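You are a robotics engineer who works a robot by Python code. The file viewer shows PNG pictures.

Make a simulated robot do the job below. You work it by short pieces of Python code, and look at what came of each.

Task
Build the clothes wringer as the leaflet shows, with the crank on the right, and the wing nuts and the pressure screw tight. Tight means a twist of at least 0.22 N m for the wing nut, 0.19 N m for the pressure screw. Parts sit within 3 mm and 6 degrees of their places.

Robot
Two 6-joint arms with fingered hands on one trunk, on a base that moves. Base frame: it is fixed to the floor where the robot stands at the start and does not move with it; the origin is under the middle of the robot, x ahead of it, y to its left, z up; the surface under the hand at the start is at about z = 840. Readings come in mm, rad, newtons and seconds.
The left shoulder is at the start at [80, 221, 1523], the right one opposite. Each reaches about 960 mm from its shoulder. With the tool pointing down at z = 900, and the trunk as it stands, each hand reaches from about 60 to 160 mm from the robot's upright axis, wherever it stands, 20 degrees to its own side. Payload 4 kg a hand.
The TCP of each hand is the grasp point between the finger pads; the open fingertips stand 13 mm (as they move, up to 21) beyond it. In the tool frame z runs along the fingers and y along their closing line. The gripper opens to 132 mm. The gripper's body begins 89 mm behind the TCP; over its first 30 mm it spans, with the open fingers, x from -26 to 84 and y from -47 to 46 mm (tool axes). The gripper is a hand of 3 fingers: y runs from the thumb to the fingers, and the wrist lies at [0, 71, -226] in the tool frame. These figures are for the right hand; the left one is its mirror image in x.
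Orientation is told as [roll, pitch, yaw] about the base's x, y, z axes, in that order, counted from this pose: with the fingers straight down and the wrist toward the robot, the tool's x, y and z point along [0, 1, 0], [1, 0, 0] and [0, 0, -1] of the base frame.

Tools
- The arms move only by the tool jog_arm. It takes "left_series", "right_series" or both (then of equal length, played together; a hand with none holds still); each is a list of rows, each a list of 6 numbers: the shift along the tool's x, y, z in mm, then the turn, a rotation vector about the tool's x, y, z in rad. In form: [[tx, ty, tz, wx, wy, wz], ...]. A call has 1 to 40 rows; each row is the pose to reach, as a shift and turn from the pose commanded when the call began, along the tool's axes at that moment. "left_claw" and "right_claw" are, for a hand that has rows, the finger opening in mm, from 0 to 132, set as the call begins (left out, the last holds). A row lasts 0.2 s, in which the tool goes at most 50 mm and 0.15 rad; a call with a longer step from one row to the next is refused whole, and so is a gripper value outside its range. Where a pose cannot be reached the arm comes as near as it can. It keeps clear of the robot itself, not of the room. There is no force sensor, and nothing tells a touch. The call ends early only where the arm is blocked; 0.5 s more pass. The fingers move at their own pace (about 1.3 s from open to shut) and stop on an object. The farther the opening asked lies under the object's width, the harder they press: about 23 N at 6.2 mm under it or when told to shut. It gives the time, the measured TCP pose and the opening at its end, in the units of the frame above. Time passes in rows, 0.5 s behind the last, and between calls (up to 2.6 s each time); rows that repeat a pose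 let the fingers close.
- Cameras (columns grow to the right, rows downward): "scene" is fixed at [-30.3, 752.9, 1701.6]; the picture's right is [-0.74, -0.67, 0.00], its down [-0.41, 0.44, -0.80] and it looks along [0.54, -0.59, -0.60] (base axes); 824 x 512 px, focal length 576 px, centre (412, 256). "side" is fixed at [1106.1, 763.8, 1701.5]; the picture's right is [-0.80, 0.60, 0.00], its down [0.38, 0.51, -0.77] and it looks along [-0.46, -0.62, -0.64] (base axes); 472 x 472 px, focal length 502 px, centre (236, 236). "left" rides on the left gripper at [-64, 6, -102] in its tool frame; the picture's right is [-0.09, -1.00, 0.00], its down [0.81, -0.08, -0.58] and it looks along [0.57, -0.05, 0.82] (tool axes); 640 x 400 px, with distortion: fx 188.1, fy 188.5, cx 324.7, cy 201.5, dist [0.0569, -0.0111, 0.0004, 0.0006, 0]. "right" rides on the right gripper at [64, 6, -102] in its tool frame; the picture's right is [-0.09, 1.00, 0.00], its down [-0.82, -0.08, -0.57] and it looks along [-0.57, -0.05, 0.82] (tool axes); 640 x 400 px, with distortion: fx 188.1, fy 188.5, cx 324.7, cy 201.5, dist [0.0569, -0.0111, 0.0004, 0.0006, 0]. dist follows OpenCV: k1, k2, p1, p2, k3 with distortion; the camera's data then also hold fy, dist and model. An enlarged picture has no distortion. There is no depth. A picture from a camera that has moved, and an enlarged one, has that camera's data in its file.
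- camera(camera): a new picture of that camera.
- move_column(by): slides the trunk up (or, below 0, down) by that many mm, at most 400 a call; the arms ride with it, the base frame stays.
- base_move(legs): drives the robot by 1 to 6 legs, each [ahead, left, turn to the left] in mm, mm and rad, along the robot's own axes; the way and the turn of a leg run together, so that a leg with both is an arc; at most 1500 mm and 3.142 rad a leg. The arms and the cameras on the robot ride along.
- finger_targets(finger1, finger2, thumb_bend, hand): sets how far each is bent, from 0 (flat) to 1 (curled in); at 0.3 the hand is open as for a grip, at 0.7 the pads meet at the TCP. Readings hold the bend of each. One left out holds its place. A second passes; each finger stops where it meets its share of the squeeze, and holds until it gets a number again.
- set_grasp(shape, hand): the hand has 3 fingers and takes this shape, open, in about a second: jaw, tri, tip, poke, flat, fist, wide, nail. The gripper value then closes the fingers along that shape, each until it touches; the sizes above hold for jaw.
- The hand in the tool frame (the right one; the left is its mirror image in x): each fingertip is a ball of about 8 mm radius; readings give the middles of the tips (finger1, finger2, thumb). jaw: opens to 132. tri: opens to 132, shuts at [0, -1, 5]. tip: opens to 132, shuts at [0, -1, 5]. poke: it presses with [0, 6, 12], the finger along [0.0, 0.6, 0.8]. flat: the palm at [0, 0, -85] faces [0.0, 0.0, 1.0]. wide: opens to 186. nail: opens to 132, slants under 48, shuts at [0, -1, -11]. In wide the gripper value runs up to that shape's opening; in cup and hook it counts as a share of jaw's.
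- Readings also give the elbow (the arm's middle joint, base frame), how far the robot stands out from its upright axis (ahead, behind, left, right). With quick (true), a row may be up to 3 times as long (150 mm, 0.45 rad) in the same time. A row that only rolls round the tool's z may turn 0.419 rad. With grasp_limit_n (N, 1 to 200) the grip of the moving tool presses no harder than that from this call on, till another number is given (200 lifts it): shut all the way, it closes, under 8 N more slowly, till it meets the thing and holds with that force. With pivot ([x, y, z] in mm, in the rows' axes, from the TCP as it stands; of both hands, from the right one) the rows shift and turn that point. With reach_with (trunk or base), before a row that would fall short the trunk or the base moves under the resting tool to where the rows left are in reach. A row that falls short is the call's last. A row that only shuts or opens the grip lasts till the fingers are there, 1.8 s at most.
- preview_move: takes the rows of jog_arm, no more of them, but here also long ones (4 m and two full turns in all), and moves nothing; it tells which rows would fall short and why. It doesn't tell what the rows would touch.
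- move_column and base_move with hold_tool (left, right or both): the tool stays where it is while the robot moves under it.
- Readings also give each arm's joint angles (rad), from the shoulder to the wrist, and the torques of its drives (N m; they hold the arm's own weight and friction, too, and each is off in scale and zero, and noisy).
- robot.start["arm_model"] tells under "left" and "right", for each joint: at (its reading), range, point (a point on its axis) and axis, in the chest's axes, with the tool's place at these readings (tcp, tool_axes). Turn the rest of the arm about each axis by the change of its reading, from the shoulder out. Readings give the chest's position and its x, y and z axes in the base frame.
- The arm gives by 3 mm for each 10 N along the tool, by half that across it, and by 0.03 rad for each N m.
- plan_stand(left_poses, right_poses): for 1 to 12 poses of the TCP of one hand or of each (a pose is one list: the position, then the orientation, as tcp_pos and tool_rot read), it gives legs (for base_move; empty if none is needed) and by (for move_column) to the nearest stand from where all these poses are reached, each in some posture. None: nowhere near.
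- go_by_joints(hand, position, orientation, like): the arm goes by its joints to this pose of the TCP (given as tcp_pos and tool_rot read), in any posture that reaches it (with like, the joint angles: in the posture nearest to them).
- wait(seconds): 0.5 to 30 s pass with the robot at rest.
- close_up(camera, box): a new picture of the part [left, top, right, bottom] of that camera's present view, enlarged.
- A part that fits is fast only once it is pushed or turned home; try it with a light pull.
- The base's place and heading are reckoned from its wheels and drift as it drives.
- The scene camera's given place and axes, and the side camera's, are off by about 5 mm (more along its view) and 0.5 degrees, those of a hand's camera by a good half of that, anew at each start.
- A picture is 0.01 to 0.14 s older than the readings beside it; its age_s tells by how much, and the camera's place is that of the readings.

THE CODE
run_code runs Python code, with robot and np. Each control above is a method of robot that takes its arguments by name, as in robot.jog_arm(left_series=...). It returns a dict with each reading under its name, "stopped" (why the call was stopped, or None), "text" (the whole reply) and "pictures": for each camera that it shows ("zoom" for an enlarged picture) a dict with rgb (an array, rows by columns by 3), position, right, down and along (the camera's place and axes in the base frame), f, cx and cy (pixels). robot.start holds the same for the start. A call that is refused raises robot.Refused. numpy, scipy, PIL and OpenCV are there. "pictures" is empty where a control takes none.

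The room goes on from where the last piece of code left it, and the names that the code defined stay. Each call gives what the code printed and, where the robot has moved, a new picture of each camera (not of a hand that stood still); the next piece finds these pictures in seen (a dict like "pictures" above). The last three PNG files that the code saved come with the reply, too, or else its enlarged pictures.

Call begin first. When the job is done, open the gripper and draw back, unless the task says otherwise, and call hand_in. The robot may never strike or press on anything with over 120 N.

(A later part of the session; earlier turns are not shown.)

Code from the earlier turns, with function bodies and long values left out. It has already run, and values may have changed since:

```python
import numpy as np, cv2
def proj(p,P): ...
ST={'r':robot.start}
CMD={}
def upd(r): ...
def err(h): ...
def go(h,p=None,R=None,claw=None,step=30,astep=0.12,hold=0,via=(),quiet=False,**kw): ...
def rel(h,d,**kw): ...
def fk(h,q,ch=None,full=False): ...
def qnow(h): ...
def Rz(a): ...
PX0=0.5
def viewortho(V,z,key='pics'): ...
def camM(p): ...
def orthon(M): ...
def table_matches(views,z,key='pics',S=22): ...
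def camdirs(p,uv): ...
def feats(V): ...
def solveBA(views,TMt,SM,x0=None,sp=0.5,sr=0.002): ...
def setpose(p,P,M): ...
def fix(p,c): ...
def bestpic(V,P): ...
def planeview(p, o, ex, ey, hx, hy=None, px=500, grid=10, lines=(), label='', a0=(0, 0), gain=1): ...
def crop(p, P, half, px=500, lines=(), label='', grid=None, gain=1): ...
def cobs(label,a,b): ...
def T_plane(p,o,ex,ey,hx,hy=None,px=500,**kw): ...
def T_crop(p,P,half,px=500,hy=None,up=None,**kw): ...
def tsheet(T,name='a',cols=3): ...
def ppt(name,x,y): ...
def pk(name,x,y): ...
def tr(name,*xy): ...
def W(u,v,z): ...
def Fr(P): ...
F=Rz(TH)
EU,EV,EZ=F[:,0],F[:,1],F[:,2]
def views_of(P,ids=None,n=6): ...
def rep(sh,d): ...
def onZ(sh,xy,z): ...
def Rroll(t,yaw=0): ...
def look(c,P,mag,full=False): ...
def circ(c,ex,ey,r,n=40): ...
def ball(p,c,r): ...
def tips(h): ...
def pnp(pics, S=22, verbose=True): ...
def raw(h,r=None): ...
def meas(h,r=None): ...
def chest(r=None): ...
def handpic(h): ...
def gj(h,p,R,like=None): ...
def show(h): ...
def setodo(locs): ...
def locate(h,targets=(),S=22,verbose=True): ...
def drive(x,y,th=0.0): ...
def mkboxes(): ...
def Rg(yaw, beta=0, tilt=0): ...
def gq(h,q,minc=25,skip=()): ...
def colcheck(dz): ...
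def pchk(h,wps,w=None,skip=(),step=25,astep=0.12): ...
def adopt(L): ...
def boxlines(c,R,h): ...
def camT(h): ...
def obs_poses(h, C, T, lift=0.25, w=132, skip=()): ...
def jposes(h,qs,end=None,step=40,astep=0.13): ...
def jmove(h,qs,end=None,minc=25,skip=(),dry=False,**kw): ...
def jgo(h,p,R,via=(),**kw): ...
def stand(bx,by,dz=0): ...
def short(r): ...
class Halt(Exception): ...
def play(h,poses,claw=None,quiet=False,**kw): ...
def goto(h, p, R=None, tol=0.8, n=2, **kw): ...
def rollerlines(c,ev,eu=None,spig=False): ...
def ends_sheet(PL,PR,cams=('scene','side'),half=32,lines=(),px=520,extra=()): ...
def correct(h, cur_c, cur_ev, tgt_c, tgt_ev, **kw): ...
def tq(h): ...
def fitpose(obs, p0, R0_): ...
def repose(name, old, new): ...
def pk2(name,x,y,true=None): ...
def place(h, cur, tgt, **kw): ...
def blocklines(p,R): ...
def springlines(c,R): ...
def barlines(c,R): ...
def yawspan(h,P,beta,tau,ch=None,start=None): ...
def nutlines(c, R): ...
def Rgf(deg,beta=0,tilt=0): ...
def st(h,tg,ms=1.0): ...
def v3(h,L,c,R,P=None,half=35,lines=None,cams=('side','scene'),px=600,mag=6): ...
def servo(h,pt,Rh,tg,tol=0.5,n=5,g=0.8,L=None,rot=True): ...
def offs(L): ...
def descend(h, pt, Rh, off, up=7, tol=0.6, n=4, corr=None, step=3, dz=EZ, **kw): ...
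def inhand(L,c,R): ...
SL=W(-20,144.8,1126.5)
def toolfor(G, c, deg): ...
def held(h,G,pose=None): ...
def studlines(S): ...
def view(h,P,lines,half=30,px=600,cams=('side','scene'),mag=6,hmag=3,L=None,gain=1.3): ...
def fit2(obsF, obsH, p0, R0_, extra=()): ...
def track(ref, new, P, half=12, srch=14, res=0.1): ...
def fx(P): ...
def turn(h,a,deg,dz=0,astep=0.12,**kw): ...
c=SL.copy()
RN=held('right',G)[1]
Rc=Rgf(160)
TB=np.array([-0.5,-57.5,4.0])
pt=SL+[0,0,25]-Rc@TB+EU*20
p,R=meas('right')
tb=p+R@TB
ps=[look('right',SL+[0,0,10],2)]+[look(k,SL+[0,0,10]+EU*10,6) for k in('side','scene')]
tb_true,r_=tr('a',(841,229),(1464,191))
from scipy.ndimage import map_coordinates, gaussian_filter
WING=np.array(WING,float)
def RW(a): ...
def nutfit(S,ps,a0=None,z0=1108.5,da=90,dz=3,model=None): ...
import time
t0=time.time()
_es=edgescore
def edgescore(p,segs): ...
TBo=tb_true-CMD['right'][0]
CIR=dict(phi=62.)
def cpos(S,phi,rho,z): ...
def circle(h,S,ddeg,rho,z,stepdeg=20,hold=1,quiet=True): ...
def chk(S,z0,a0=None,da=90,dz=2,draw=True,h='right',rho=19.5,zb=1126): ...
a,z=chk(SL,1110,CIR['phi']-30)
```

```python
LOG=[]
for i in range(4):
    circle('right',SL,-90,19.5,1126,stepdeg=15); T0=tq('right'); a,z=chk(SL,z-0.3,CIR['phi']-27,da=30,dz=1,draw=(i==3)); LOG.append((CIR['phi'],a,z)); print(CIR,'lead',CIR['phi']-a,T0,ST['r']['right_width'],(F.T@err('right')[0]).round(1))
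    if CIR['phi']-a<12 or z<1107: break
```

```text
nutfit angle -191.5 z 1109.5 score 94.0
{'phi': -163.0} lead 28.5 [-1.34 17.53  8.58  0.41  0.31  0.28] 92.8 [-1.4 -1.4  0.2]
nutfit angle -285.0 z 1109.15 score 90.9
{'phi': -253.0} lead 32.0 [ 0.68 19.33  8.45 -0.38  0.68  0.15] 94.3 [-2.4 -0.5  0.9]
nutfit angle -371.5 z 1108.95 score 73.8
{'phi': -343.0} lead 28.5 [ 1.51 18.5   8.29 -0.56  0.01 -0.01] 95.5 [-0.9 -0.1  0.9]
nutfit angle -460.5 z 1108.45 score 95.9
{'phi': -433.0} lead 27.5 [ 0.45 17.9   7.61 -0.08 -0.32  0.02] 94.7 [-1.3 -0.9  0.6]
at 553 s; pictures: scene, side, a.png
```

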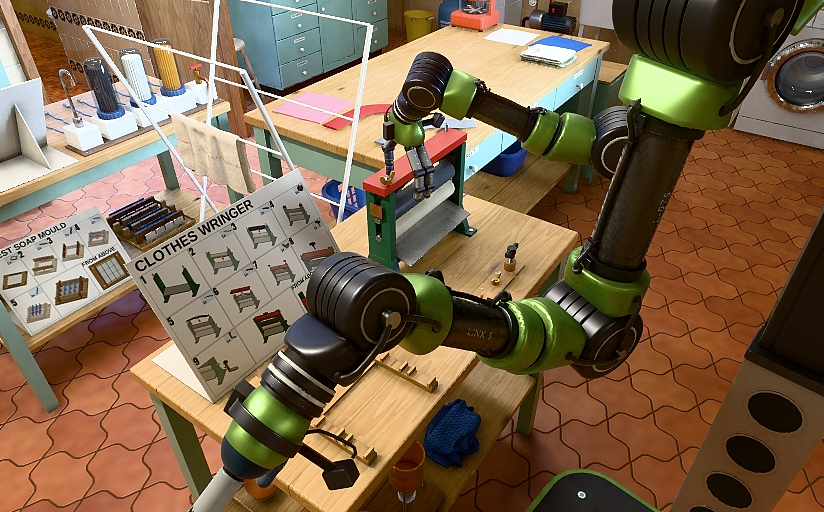

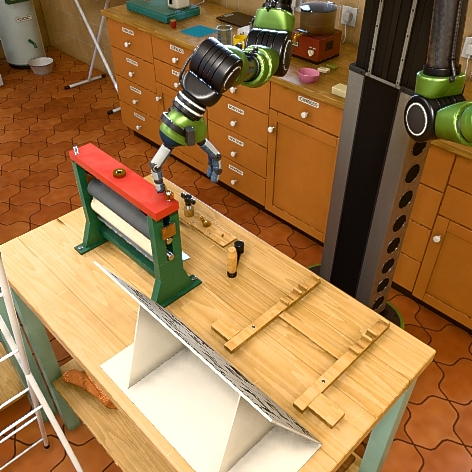

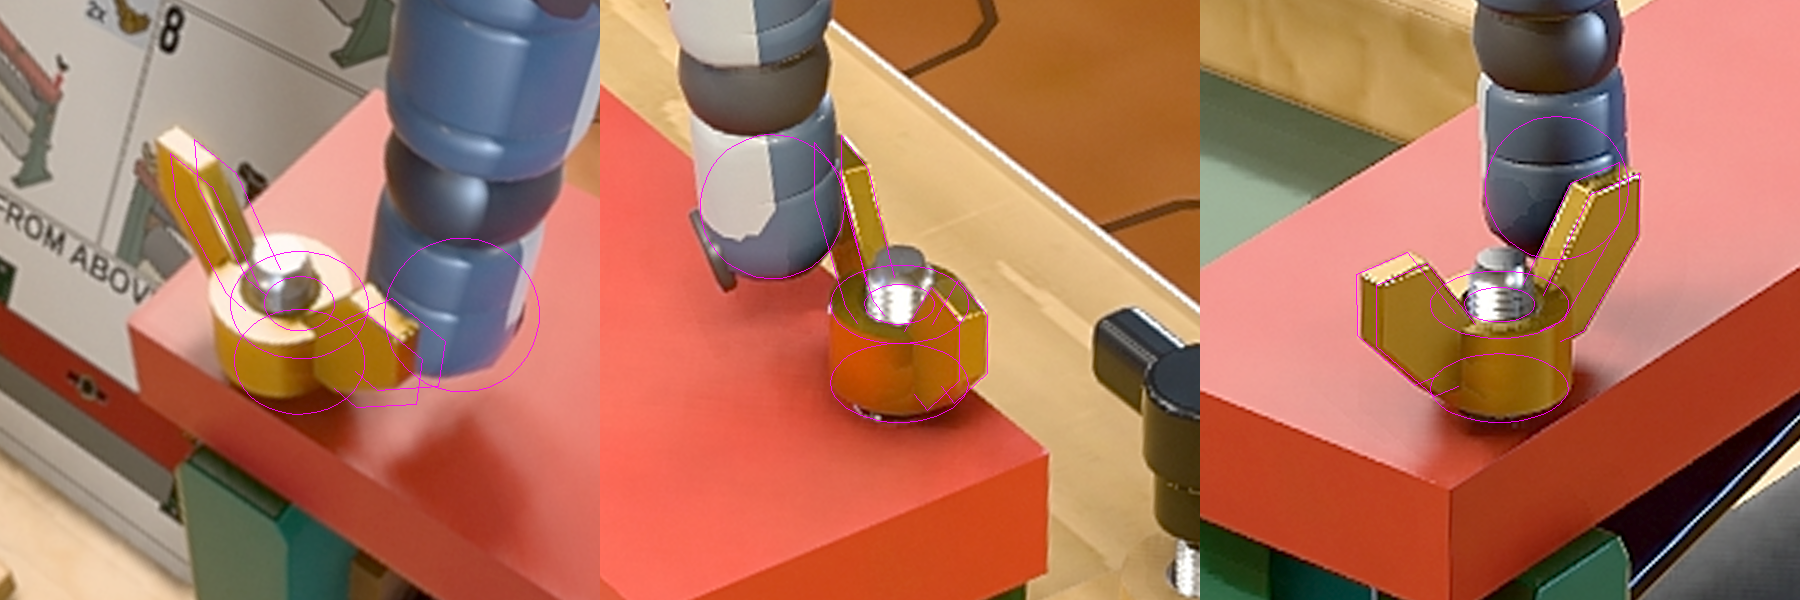

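```python
SIG=np.array([0.5,0.6,0.5,0.1,0.12,0.07])
def tqm(h,n=3):
    T=[tq(h)]
    for i in range(n-1): upd(robot.wait(seconds=0.5)); T.append(tq(h))
    return np.mean(T,0)
def force(h,T,T0,pt_off):
    # force that the arm exerts at TCP+pt_off
    P,Q,pts,axs=fk(h,qnow(h),full=True); J=np.cross(axs,P+pt_off-pts)/1000
    f,*_=np.linalg.lstsq(J/SIG[:,None],(T-T0)/SIG,rcond=None); return f,((T-T0-J@f)/SIG)
def twist(S,a,f,rc=16.5):
    n=-(-EU*np.sin(np.radians(a))+EV*np.cos(np.radians(a))); return f@n, f@n*rc/1000
T0=np.array([0.2,18.0,7.95,-0.08,0.15,0.1])
def stepc(S,d,z,rho=19.5,zb=1126,draw=False,n=1,sd=15,h='right',model=None):
    circle(h,S,d,rho,zb,stepdeg=sd); T=tqm(h,n); a,z=chk(S,z+d/360*1.25,CIR['phi']-20,da=30,dz=0.5,draw=draw); f,r=force(h,T,T0,TBo)
    print('  phi',CIR['phi'],'lead',CIR['phi']-a,'F',(F.T@f).round(1),'Fn,twist',np.round(twist(S,a,f),3),'res',r.round(1),'w',ST['r'][h+'_width']); LOG.append((CIR['phi'],a,z,twist(S,a,f)[0])); return a,z,twist(S,a,f)[0]
for i in range(5):
    a,z,fn=stepc(SL,-90,z,draw=(i==4))
    if fn>6 or z<1106.9: break
```

```text
nutfit angle -552.0 z 1108.14 score 93.5
  phi -523.0 lead 29.0 F [-0.2  2.1 -0.4] Fn,twist [2.029 0.033] res [-1.5 -1.   0.1 -1.   0.1  1.3] w 95.1
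nutfit angle -642.0 z 1107.82 score 93.4
  phi -613.0 lead 29.0 F [ 2.7  0.2 -0. ] Fn,twist [2.598 0.043] res [ 1.7 -0.4  1.5  0.9 -0.  -0.1] w 95.1
nutfit angle -729.5 z 1107.71 score 75.1
  phi -703.0 lead 26.5 F [ 0.4 -1.7  0.4] Fn,twist [1.586 0.026] res [-0.1 -0.1  0.1 -0.4 -0.3  1.6] w 94.0
nutfit angle -815.5 z 1107.2 score 88.1
  phi -793.0 lead 22.5 F [-2.4 -0.2 -0.1] Fn,twist [2.384 0.039] res [-0.5 -1.2  1.  -0.6 -0.   1.8] w 95.4
nutfit angle -913.5 z 1107.04 score 93.1
  phi -883.0 lead 30.5 F [ 1.   1.9 -1.2] Fn,twist [2.082 0.034] res [-0.5 -0.2 -0.1 -0.3  0.1  0. ] w 94.9
at 563 s; pictures: scene, right, side, a.png
```

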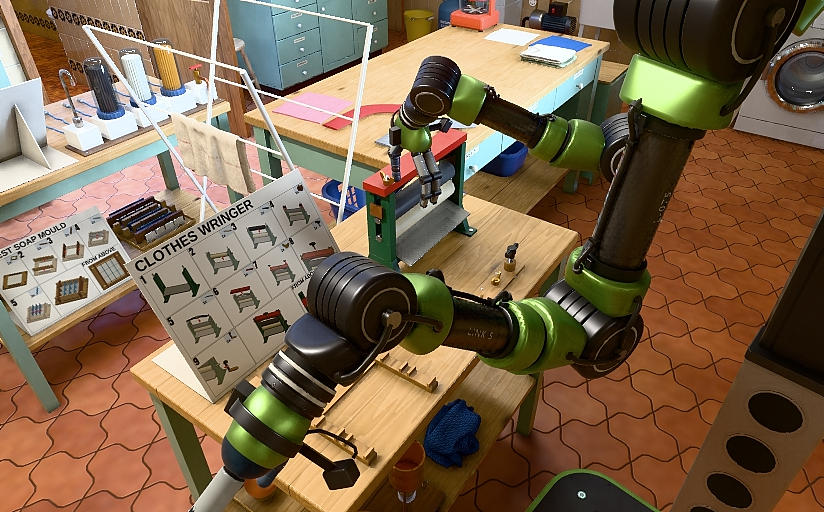

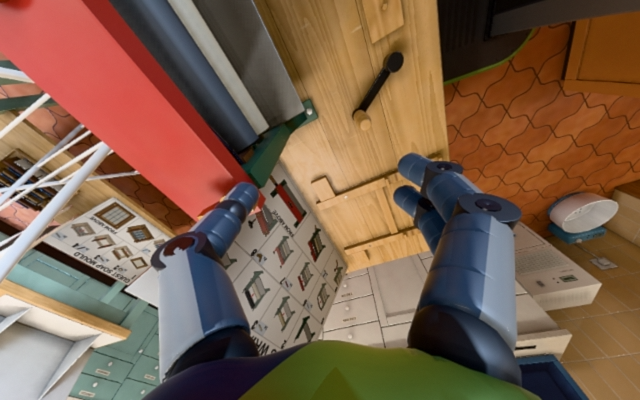

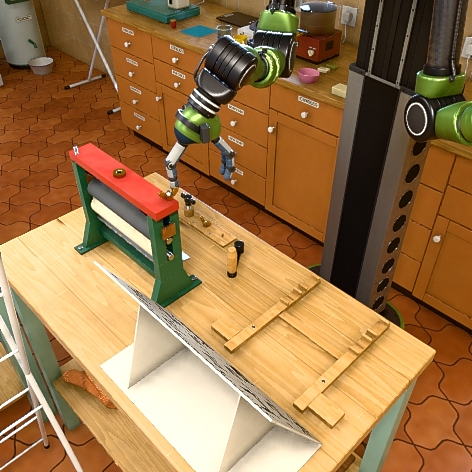

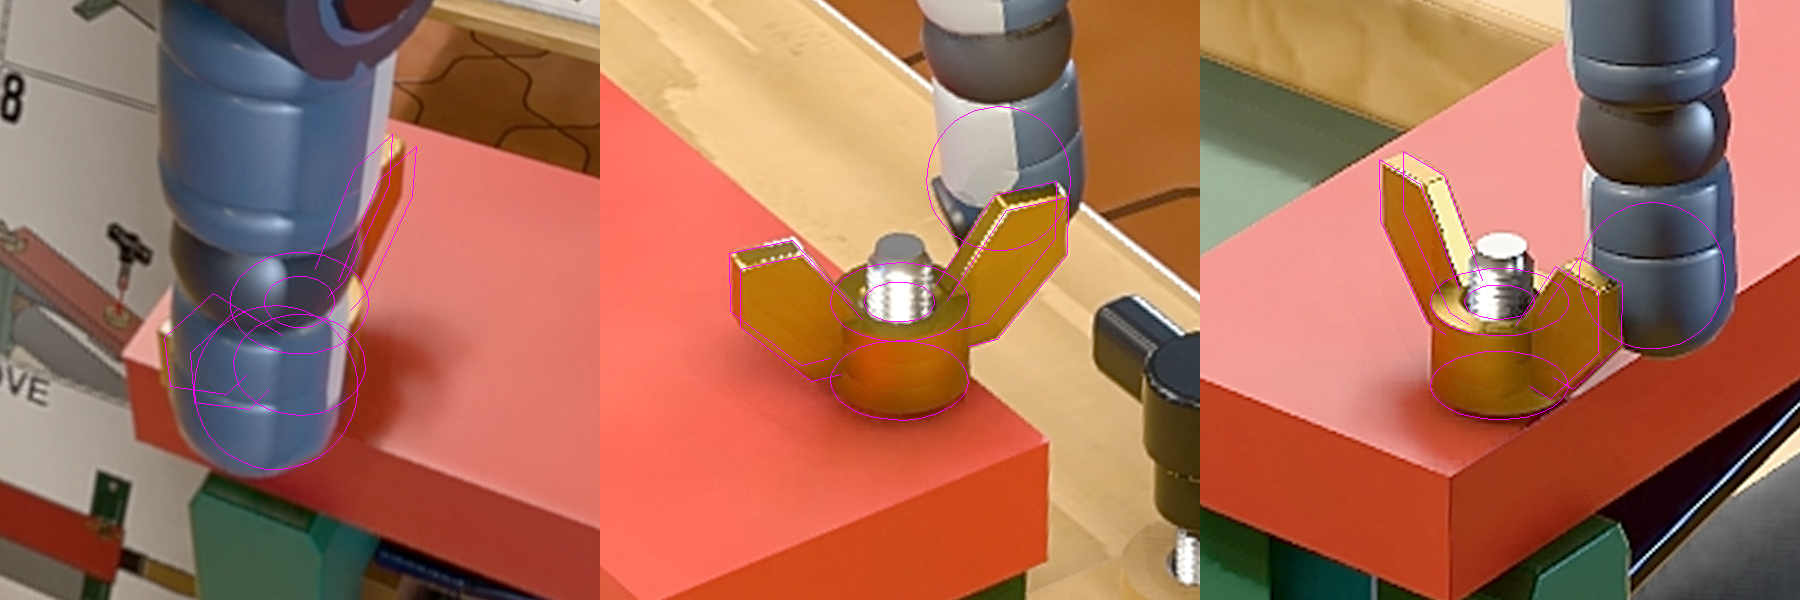

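```python
for i in range(24):
    circle('right',SL,-15,19.5,1125.5,stepdeg=8); T=tq('right'); f,r=force('right',T,T0,TBo); fn=twist(SL,CIR['phi']-27,f)[0]; print(CIR['phi'],(F.T@f).round(1),fn.round(1),ST['r']['right_width'])
    if fn>5.5: break
a,z=chk(SL,1106.6,CIR['phi']-20,da=30,dz=1)
```

```text
-898.0 [-0.6  2.5  0.9] 2.0 92.7
-913.0 [ 0.5  2.3 -0.3] 2.1 95.6
-928.0 [1.8 1.7 0.1] 2.5 92.3
-943.0 [2.5 1.6 0.5] 2.9 93.6
-958.0 [ 2.   1.  -0.1] 2.1 94.9
-973.0 [2.9 0.9 0.2] 2.7 94.8
-988.0 [ 2.8 -0.2 -1. ] 2.6 94.6
-1003.0 [ 3.  -0.6  0.1] 2.7 95.2
-1018.0 [ 1.1 -0.6  1.4] 1.1 94.5
-1033.0 [ 0.8 -0.9  1.5] 1.1 93.8
-1048.0 [ 1.5 -1.5  0.2] 1.6 94.8
-1063.0 [-0.6 -1.8  1.7] 1.9 95.3
-1078.0 [-0.1 -1.7  0.9] 1.6 93.6
-1093.0 [ 0.1 -1.7 -0.4] 1.2 96.0
-1108.0 [-1.3 -1.7  0.8] 2.1 93.1
-1123.0 [-2.  -1.5  0.3] 2.4 95.7
-1138.0 [-2.7 -1.   0.3] 2.7 94.5
-1153.0 [-1.4 -0.5 -0.9] 1.3 94.3
-1168.0 [-1.7  0.4 -0.4] 1.7 95.2
-1183.0 [-1.4  0.7  0.1] 1.6 93.4
-1198.0 [-1.4  1.1 -1.1] 1.8 94.9
-1213.0 [-1.   1.3 -1.4] 1.5 95.2
-1228.0 [-1.5  2.1  0. ] 2.2 94.5
-1243.0 [-0.7  2.4  0.4] 2.2 93.7
nutfit angle -1272.0 z 1105.7 score 90.9
at 585 s; pictures: scene, side, a.png
```

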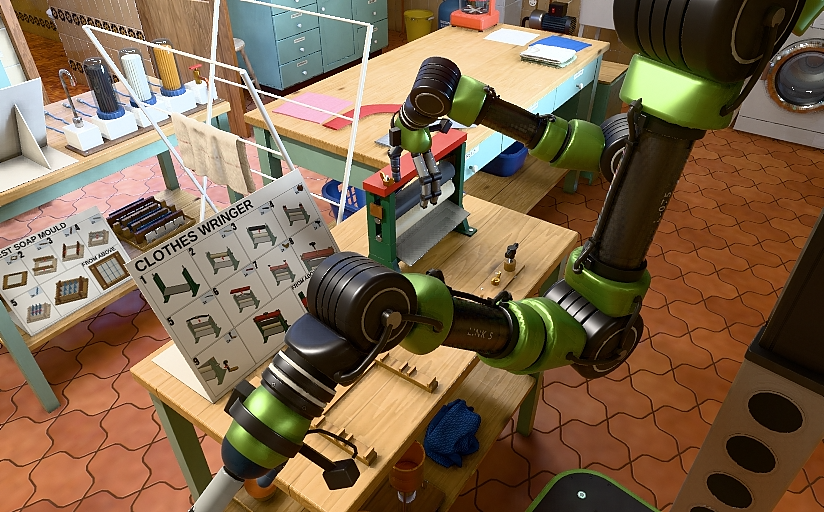

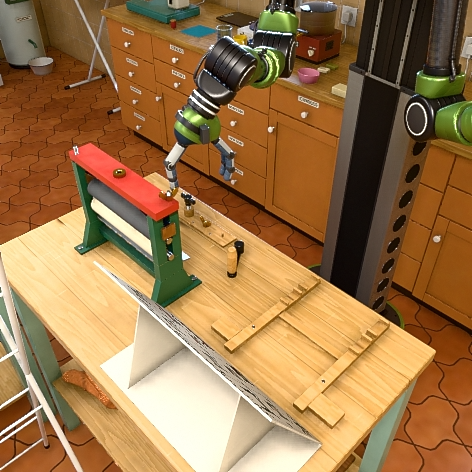

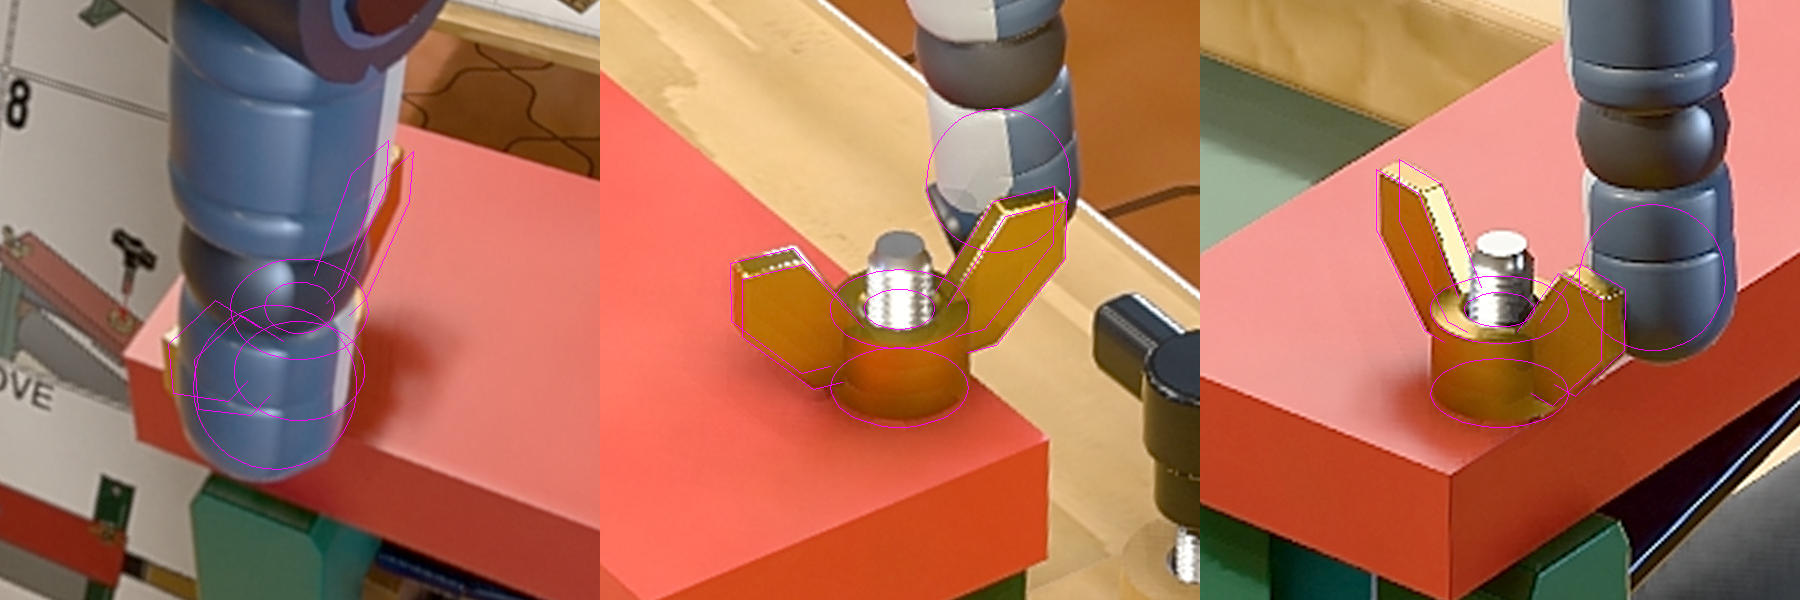

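```python
def creep(S,n,zb,rho=19.5,d=-15,lim=5.0,lead=27,h='right'):
    out=[]
    for i in range(n):
        circle(h,S,d,rho,zb,stepdeg=8); f,r=force(h,tq(h),T0,TBo); fn=twist(S,CIR['phi']-lead,f)[0]; out.append(round(float(fn),1))
        if fn>lim: break
    print(CIR['phi'],out,(F.T@f).round(1),ST['r'][h+'_width'])
creep(SL,16,1124.8)
a,z=chk(SL,1105.3,CIR['phi']-20,da=30,dz=1)
```

```text
-1363.0 [2.5, 3.0, 3.6, 2.8, 2.8, 3.7, 3.1, 5.4] [ 6.6 -0.5  0.7] 93.3
nutfit angle -1386.0 z 1105.45 score 62.6
at 593 s; pictures: scene, right, side, a.png
```

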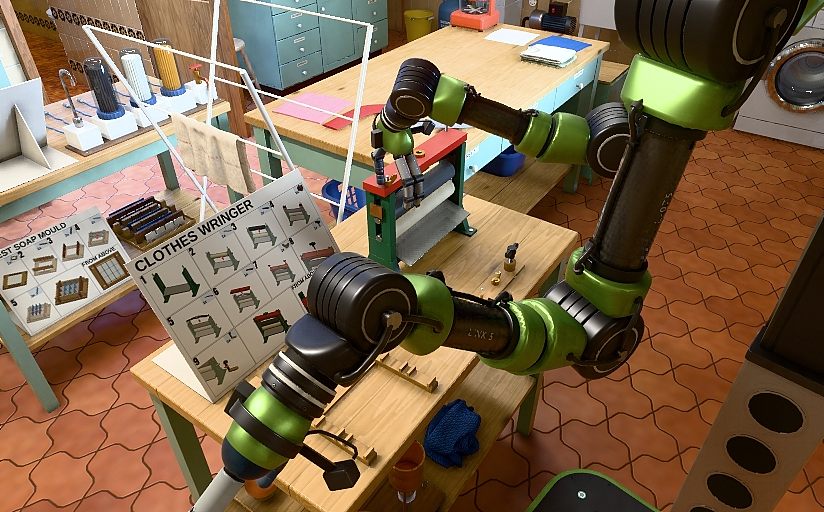

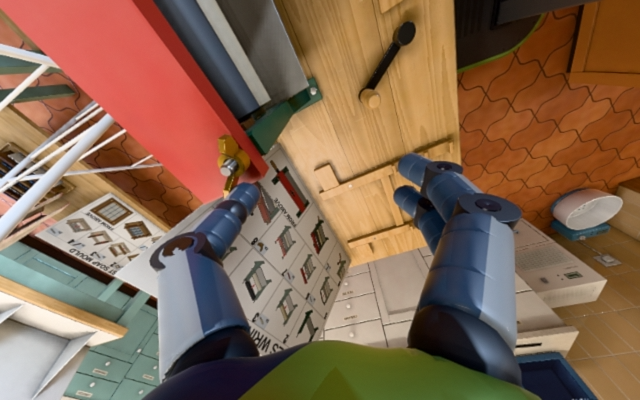

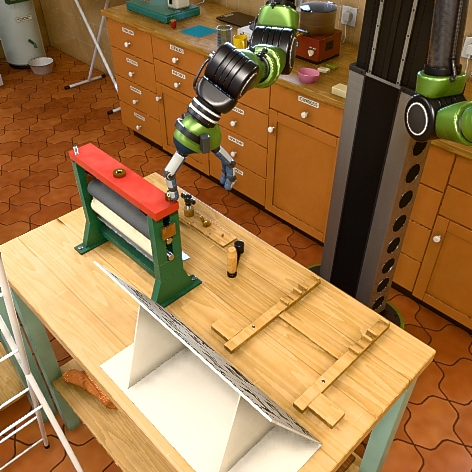

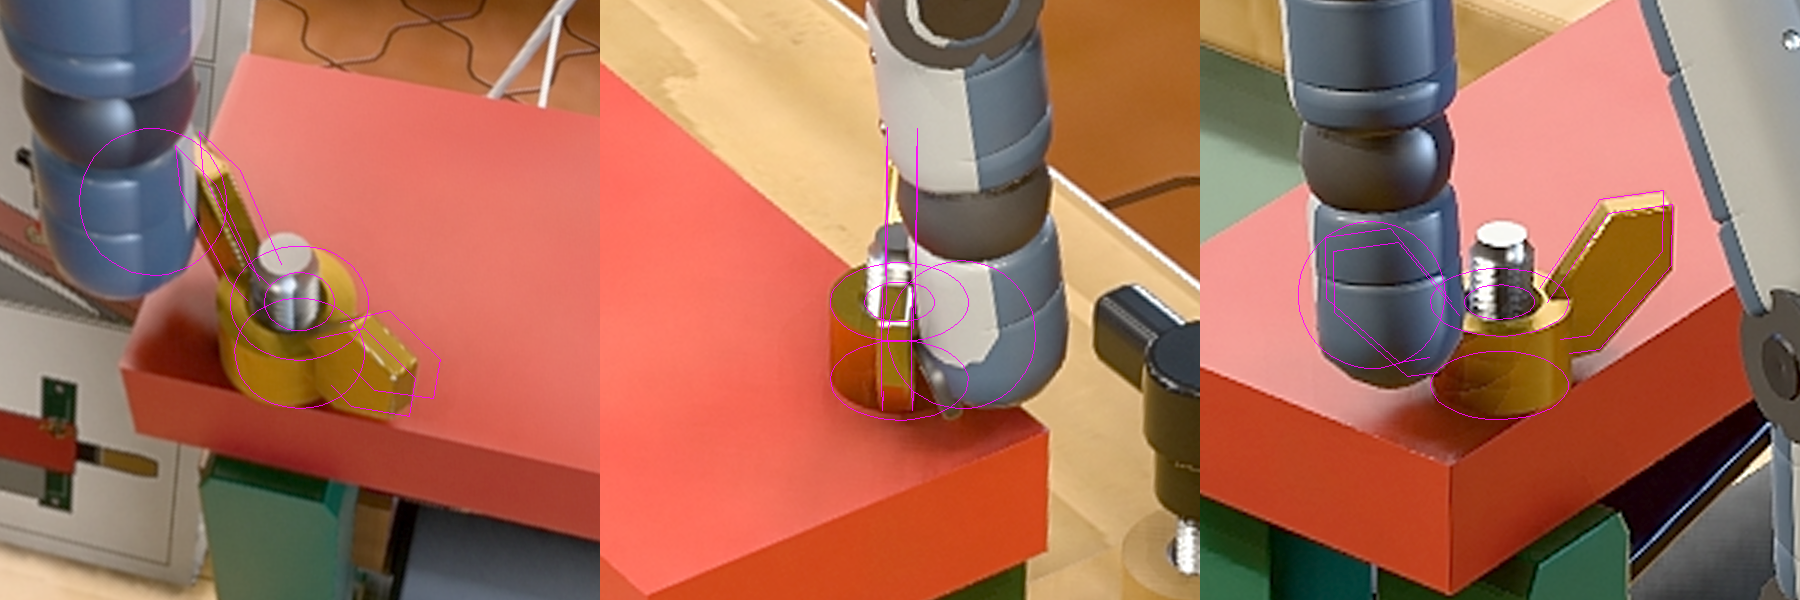

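```python
circle('right',SL,35,19.5,1124.8,stepdeg=12); go('right',cpos(SL,CIR['phi'],19.5,1146),step=8,quiet=True)
a,z=chk(SL,1105.4,54,da=20,dz=0.5,draw=False)
CIR['phi']=a+180+50; go('right',cpos(SL,CIR['phi'],19.5,1146),step=10,quiet=True); go('right',cpos(SL,CIR['phi'],19.5,1124.5),step=6,hold=1)
T0=tqm('right',5); print(T0.round(2))
def tstep(S,d,zb,a,z,draw=False,h='right',rho=19.5,model=None,rc=16.5):
    circle(h,S,d,rho,zb,stepdeg=5,hold=2); T=tqm(h,3); a,z=chk(S,z,a-4,da=14,dz=0.25,draw=draw); f,r=force(h,T,T0,TBo)
    print('  phi',CIR['phi'],'lead',CIR['phi']-a,'F',(F.T@f).round(1),'Fn,twist',np.round(twist(S,a,f,rc),3),'res',r.round(1),'w',ST['r'][h+'_width'],ST['r'][h+'_fingertips'][2],'err',(F.T@err(h)[0]).round(1)); return a,z,twist(S,a,f)[0]
a+=180
for i,d in enumerate((-22,-8,-8,-8)):
    a,z,fn=tstep(SL,d,1124.5,a,z,draw=True)
    if fn>18: break
```

```text
nutfit angle 50.5 z 1105.4 score 100.0
right uvz [ -70.1  146.3 1128.2] rot [ 0.004 -0.002  2.795] w 95.2 err [-0.6 -1.  -0.7] [-0.003  0.003  0.002] q [-0.59  0.49  1.45 -0.48 -1.43 -2.4 ] t 598.8
[-0.07 17.34  8.12 -0.13  0.21  0.13]
nutfit angle 230.5 z 1105.4 score 97.7
  phi 258.5 lead 28.0 F [ 0.1  0.2 -0.7] Fn,twist [0.045 0.001] res [ 1.2  0.4  0.3  0.6 -0.2 -0.1] w 95.6 [-0.7, -56.7, 4.4] err [ 0.7 -1.5  0.9]
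nutfit angle 229.5 z 1104.95 score 94.6
  phi 250.5 lead 21.0 F [-3.4  1.5  0.6] Fn,twist [3.505 0.058] res [ 0.3 -0.4  0.6  0.  -0.1  0.6] w 95.1 [0.3, -56.9, 3.7] err [ 0.  -1.6  1.4]
nutfit angle 224.0 z 1105.05 score 92.8
  phi 242.5 lead 18.5 F [-5.9  1.9 -0.2] Fn,twist [5.448 0.09 ] res [-0.3 -0.5  0.4 -0.2  0.1  0.4] w 94.2 [-0.4, -57.3, 4.0] err [ 1.9 -1.9  0.1]
nutfit angle 216.5 z 1105.0 score 96.8
  phi 234.5 lead 18.0 F [-6.7  3.4 -0.8] Fn,twist [6.699 0.111] res [ 0.3  0.1  0.1  0.3  0.1 -0.7] w 94.3 [-0.4, -57.3, 4.0] err [ 2.  -4.2  1.2]
at 610 s; pictures: scene, right, side, a.png
```

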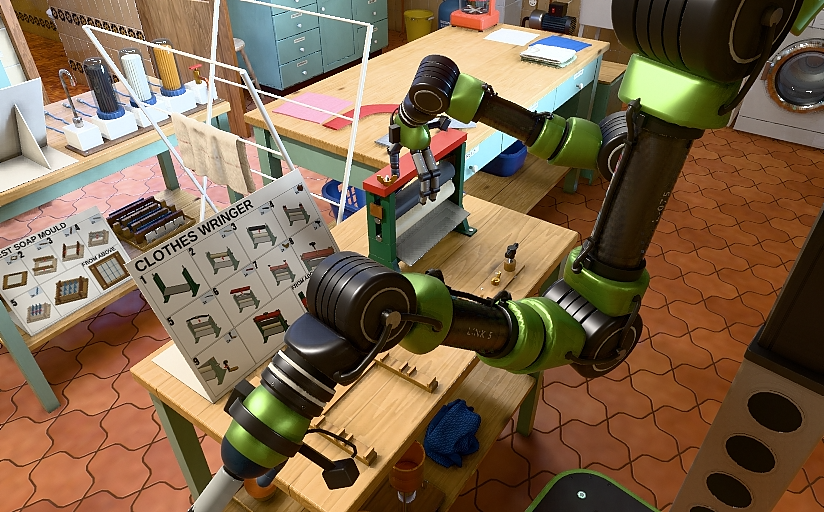

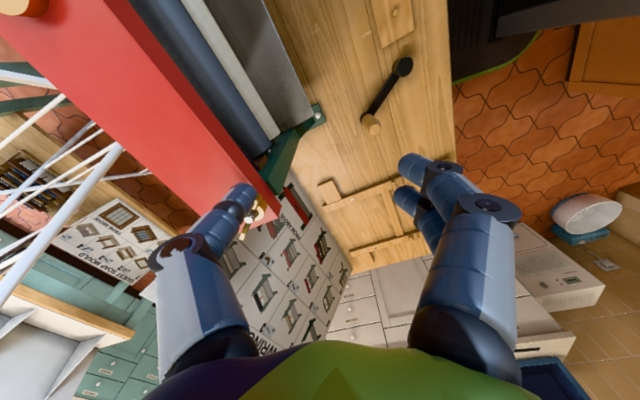

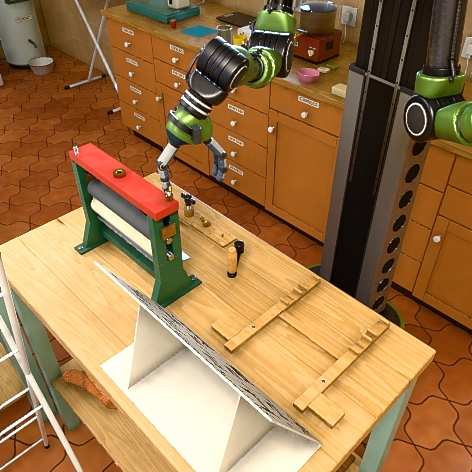

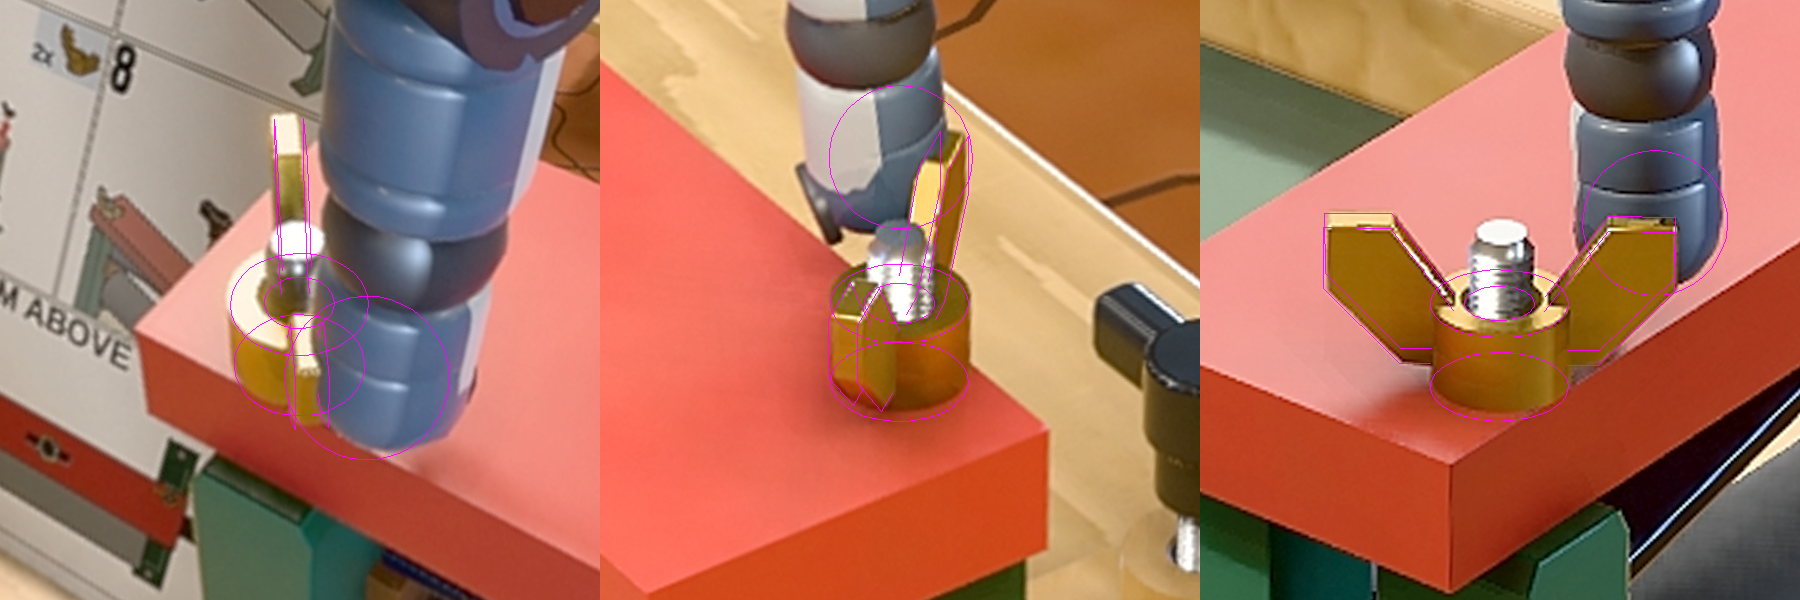

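```python
def ew(a): return EU*np.cos(np.radians(a))+EV*np.sin(np.radians(a))
def wstep(S,d,a,z,zb,rc=16.5,h='right',draw=False,fit=None,ls=None):
    b=CMD[h][0]+TBo-S; t=b@ew(a+90); n=max(1,int(np.ceil(abs(d)/5))); r0=b@ew(a); poses=[]
    for i in range(1,n+1):
        aa=a+d*i/n; q=S+(r0+(rc-r0)*i/n)*ew(aa)+t*ew(aa+90); q[2]=zb; poses.append((q-TBo,CMD[h][1]))
    play(h,poses+[poses[-1]]*2,quiet=True); T=tqm(h,3); a,z=(fit or chk)(S,z,a+d*0.7,da=12,dz=0.25,draw=draw); f,r=force(h,T,T0,TBo); b=CMD[h][0]+TBo-S
    print('  angle',a,'give',(10.5-b@ew(a+90)).round(1),'F',(F.T@f).round(1),'Fn,twist',np.round(twist(S,a,f,rc),3),'Fr',(f@ew(a)).round(1),'res',r.round(1),'thumb',ST['r'][h+'_fingertips'][2]); return a,z,twist(S,a,f)[0]
for i in range(6):
    a,z,fn=wstep(SL,-9,a,z,1124,draw=True)
    if fn>15: break
```

```text
nutfit angle 212.7 z 1105.15 score 100.0
  angle 212.7 give 6.0 F [-5.3  6.7 -0.9] Fn,twist [8.533 0.141] Fr 0.9 res [-0.7  0.1 -0.5 -0.4 -0.1  0.4] thumb [-0.4, -57.3, 4.0]
nutfit angle 208.4 z 1105.4 score 96.1
  angle 208.39999999999998 give 7.4 F [-5.9  7.9 -1.5] Fn,twist [9.776 0.161] Fr 1.4 res [-0.3  0.3 -0.5 -0.1 -0.1  0.1] thumb [-0.8, -56.0, 3.7]
nutfit angle 202.6 z 1105.15 score 91.0
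  angle 202.59999999999997 give 8.3 F [-6.7  9.4 -0.2] Fn,twist [11.219  0.185] Fr 2.6 res [ 0.   0.4 -0.4 -0.1 -0.3  0.9] thumb [0.1, -57.5, 3.7]
nutfit angle 195.8 z 1105.1 score 86.8
  angle 195.79999999999995 give 8.9 F [-6.7 11.7 -1. ] Fn,twist [13.127  0.217] Fr 3.3 res [-0.6  0.3 -0.7 -0.2  0.1 -0.6] thumb [-0.2, -56.7, 3.7]
nutfit angle 193.5 z 1105.05 score 86.4
  angle 193.49999999999994 give 10.9 F [-6.3 13.1 -1.2] Fn,twist [14.176  0.234] Fr 3.1 res [-0.2  0.4 -0.5 -0.1 -0.1  0.1] thumb [-0.4, -57.3, 4.3]
nutfit angle 188.7 z 1105.15 score 84.8
  angle 188.69999999999993 give 12.1 F [-6.2 14.8 -0.8] Fn,twist [15.551  0.257] Fr 3.9 res [-0.4  0.3 -0.6 -0.2  0.  -0.3] thumb [0.3, -56.5, 3.8]
at 622 s; pictures: scene, right, side, a.png
```

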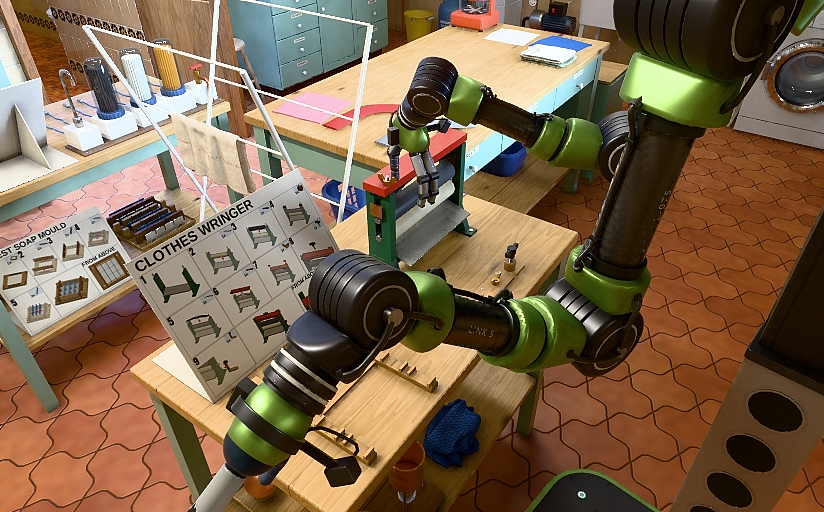

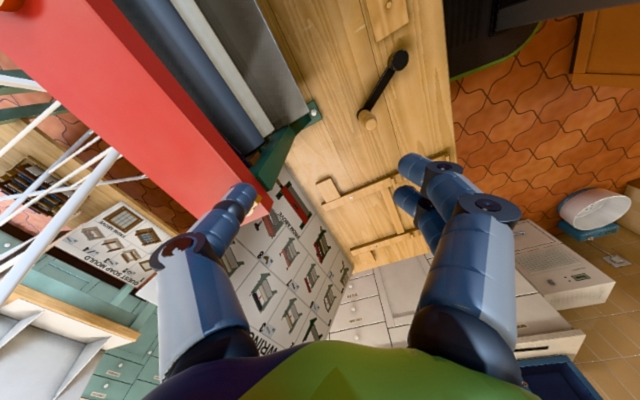

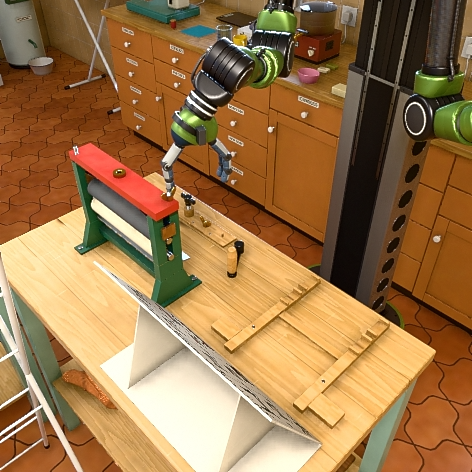

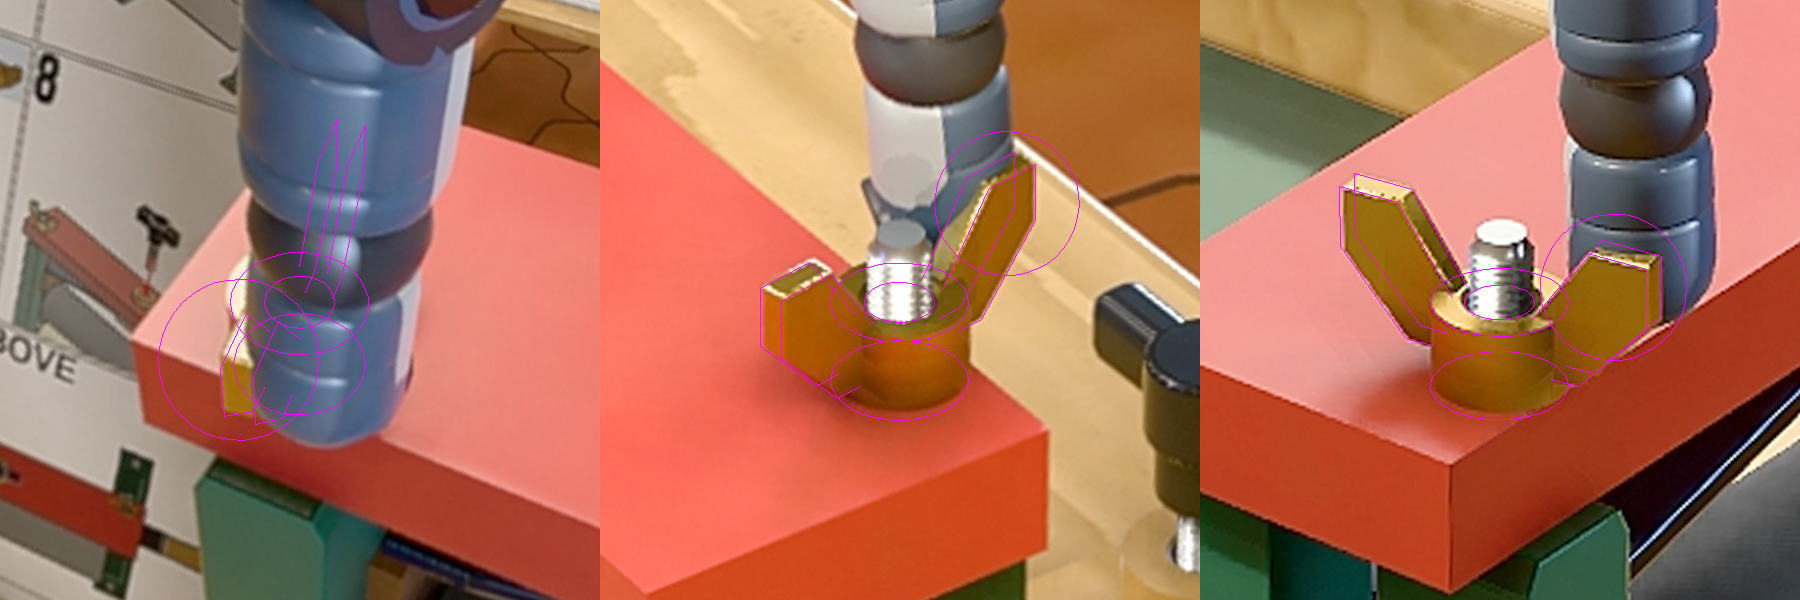

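```python
r=ST['r']; print(r['robot x, y, heading'],r['chest position'],r['chest axes'],r['left_tcp_pos'],r['left_joint angles']); show('right')
b,e=tr('a',(940,182),(1642,260)); print(Fr(b),e,'radial',(b-SL)@ew(a),'normal',(b-SL)@ew(a+90))
```

```text
[63.7, -47.0, -0.028] [69.1, -49.2, 1579.9] [[0.9996, -0.0278, -0.003], [0.0278, 0.9996, 0.0009], [0.003, -0.001, 1.0]] [313.8, 647.5, 1196.6] [1.267, 0.042, 0.0, 2.157, -0.279, -1.194, -2.409]
right uvz [ -87.3  156.7 1129.6] rot [0.006 0.003 2.767] w 95.9 err [ 2.2 -8.8  1.2] [-0.007 -0.001 -0.026] q [-0.63  0.47  1.49 -0.52 -1.47 -2.35] t 621.9
[ -33.437  134.202 1122.771] [0.3, 0.3] radial 14.885702606359509 normal 8.443494927562401
at 622 s; pictures: none, as the robot has not moved
```

```python
for i in range(6):
    a,z,fn=wstep(SL,-8,a,z,1124,rc=17.5,draw=True)
    if fn>21: break
```

```text
nutfit angle 184.1 z 1105.25 score 83.4
  angle 184.09999999999994 give 13.1 F [-7.2 16.3 -0.2] Fn,twist [16.738  0.293] Fr 6.0 res [-0.6 -0.3 -0.1 -0.2  0.2 -0.4] thumb [0.3, -56.5, 3.8]
nutfit angle 180.0 z 1105.25 score 82.7
  angle 179.99999999999994 give 14.3 F [-5.3 19.4 -2.5] Fn,twist [19.419  0.34 ] Fr 5.3 res [-0.5  0.  -0.4 -0.2  0.1 -0.2] thumb [0.2, -56.3, 3.9]
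nutfit angle 177.4 z 1105.25 score 83.6
  angle 177.39999999999995 give 15.9 F [-4.5 21.  -1.9] Fn,twist [20.733  0.363] Fr 5.5 res [-0.6 -0.1 -0.3 -0.1  0.4 -1.2] thumb [-0.5, -56.2, 4.2]
nutfit angle 175.8 z 1105.25 score 84.5
  angle 175.79999999999995 give 17.8 F [-3.1 23.7 -1. ] Fn,twist [23.379  0.409] Fr 4.9 res [-0.4  0.3 -0.6 -0.3 -0.1  0.3] thumb [-0.3, -57.3, 4.1]
at 630 s; pictures: scene, right, side, a.png
```

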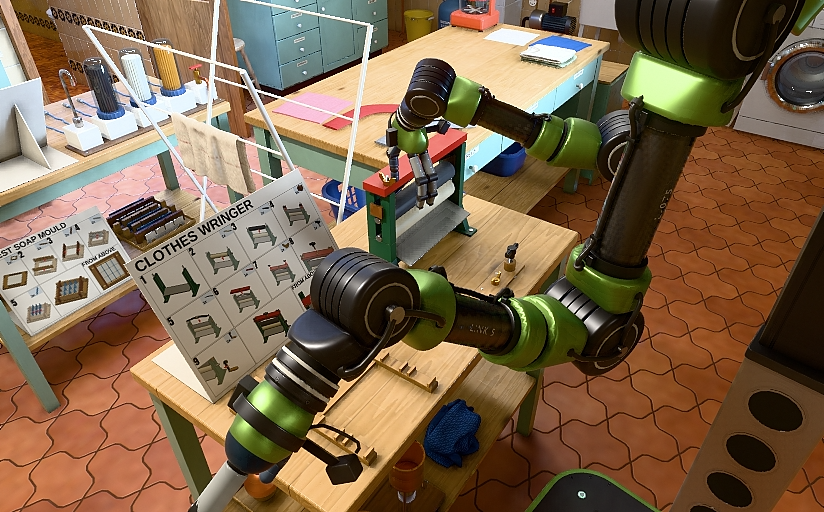

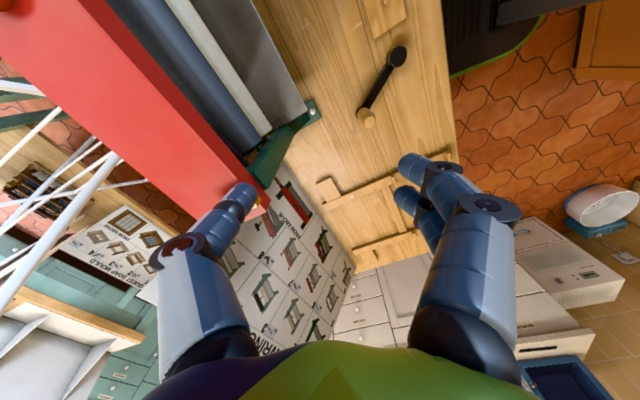

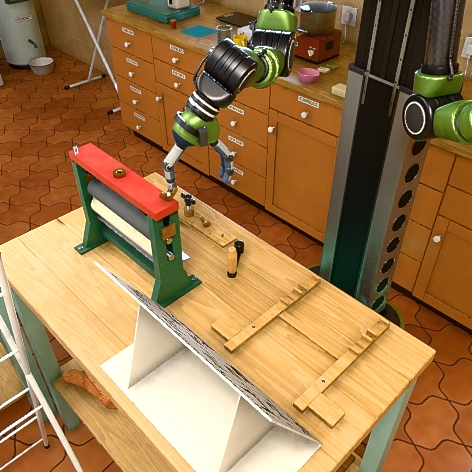

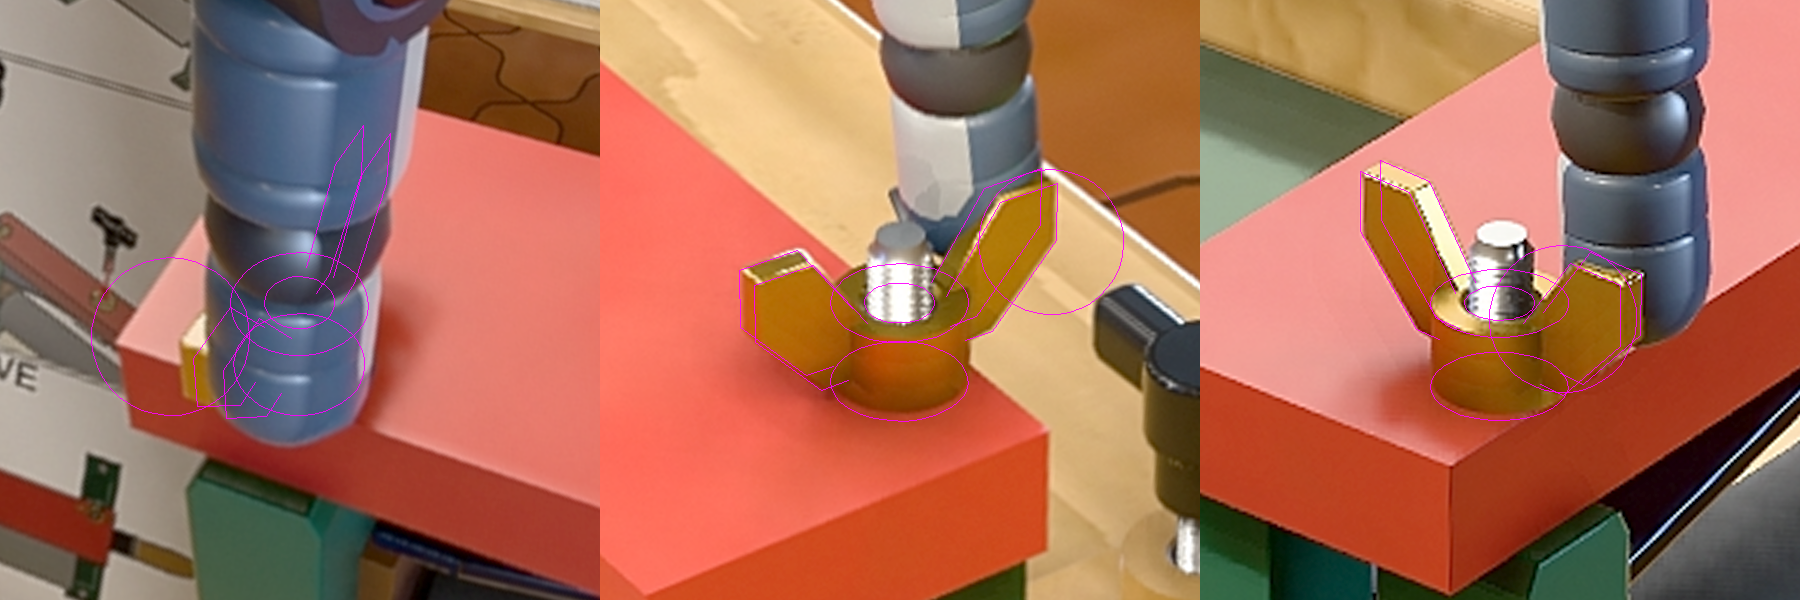

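```python
b,e=tr('a',(966,193),(1637,272)); print(Fr(b),e,'radial',(b-SL)@ew(a),'normal',(b-SL)@ew(a+90))
def unload(S,a,zb,h='right',rc=16.5):
    q=S+rc*ew(a)+15*ew(a+90); q[2]=zb; go(h,q-TBo,step=3,hold=1); print(tq(h)); rel(h,[0,0,45],step=10,quiet=True)
unload(SL,a,1124)
aL,zL=chk(SL,1105.3,a,da=20,dz=0.5); print(ST['r']['robot x, y, heading'],ST['r']['chest position'])
```

```text
[ -34.935  137.377 1122.907] [0.1, 0.1] radial 14.35146343830719 normal 8.496804209110698
right uvz [ -90.9  152.  1128.2] rot [ 0.001 -0.002  2.795] w 95.3 err [-0.3 -0.8 -0.2] [-0.     0.002  0.002] q [-0.62  0.45  1.52 -0.5  -1.47 -2.39] t 632.4
[ 0.24 16.61  8.18 -0.08  0.18  0.14]
nutfit angle 176.8 z 1105.35 score 95.5
[63.7, -47.0, -0.028] [67.5, -45.8, 1579.9]
at 634 s; pictures: scene, right, left, side, a.png
```

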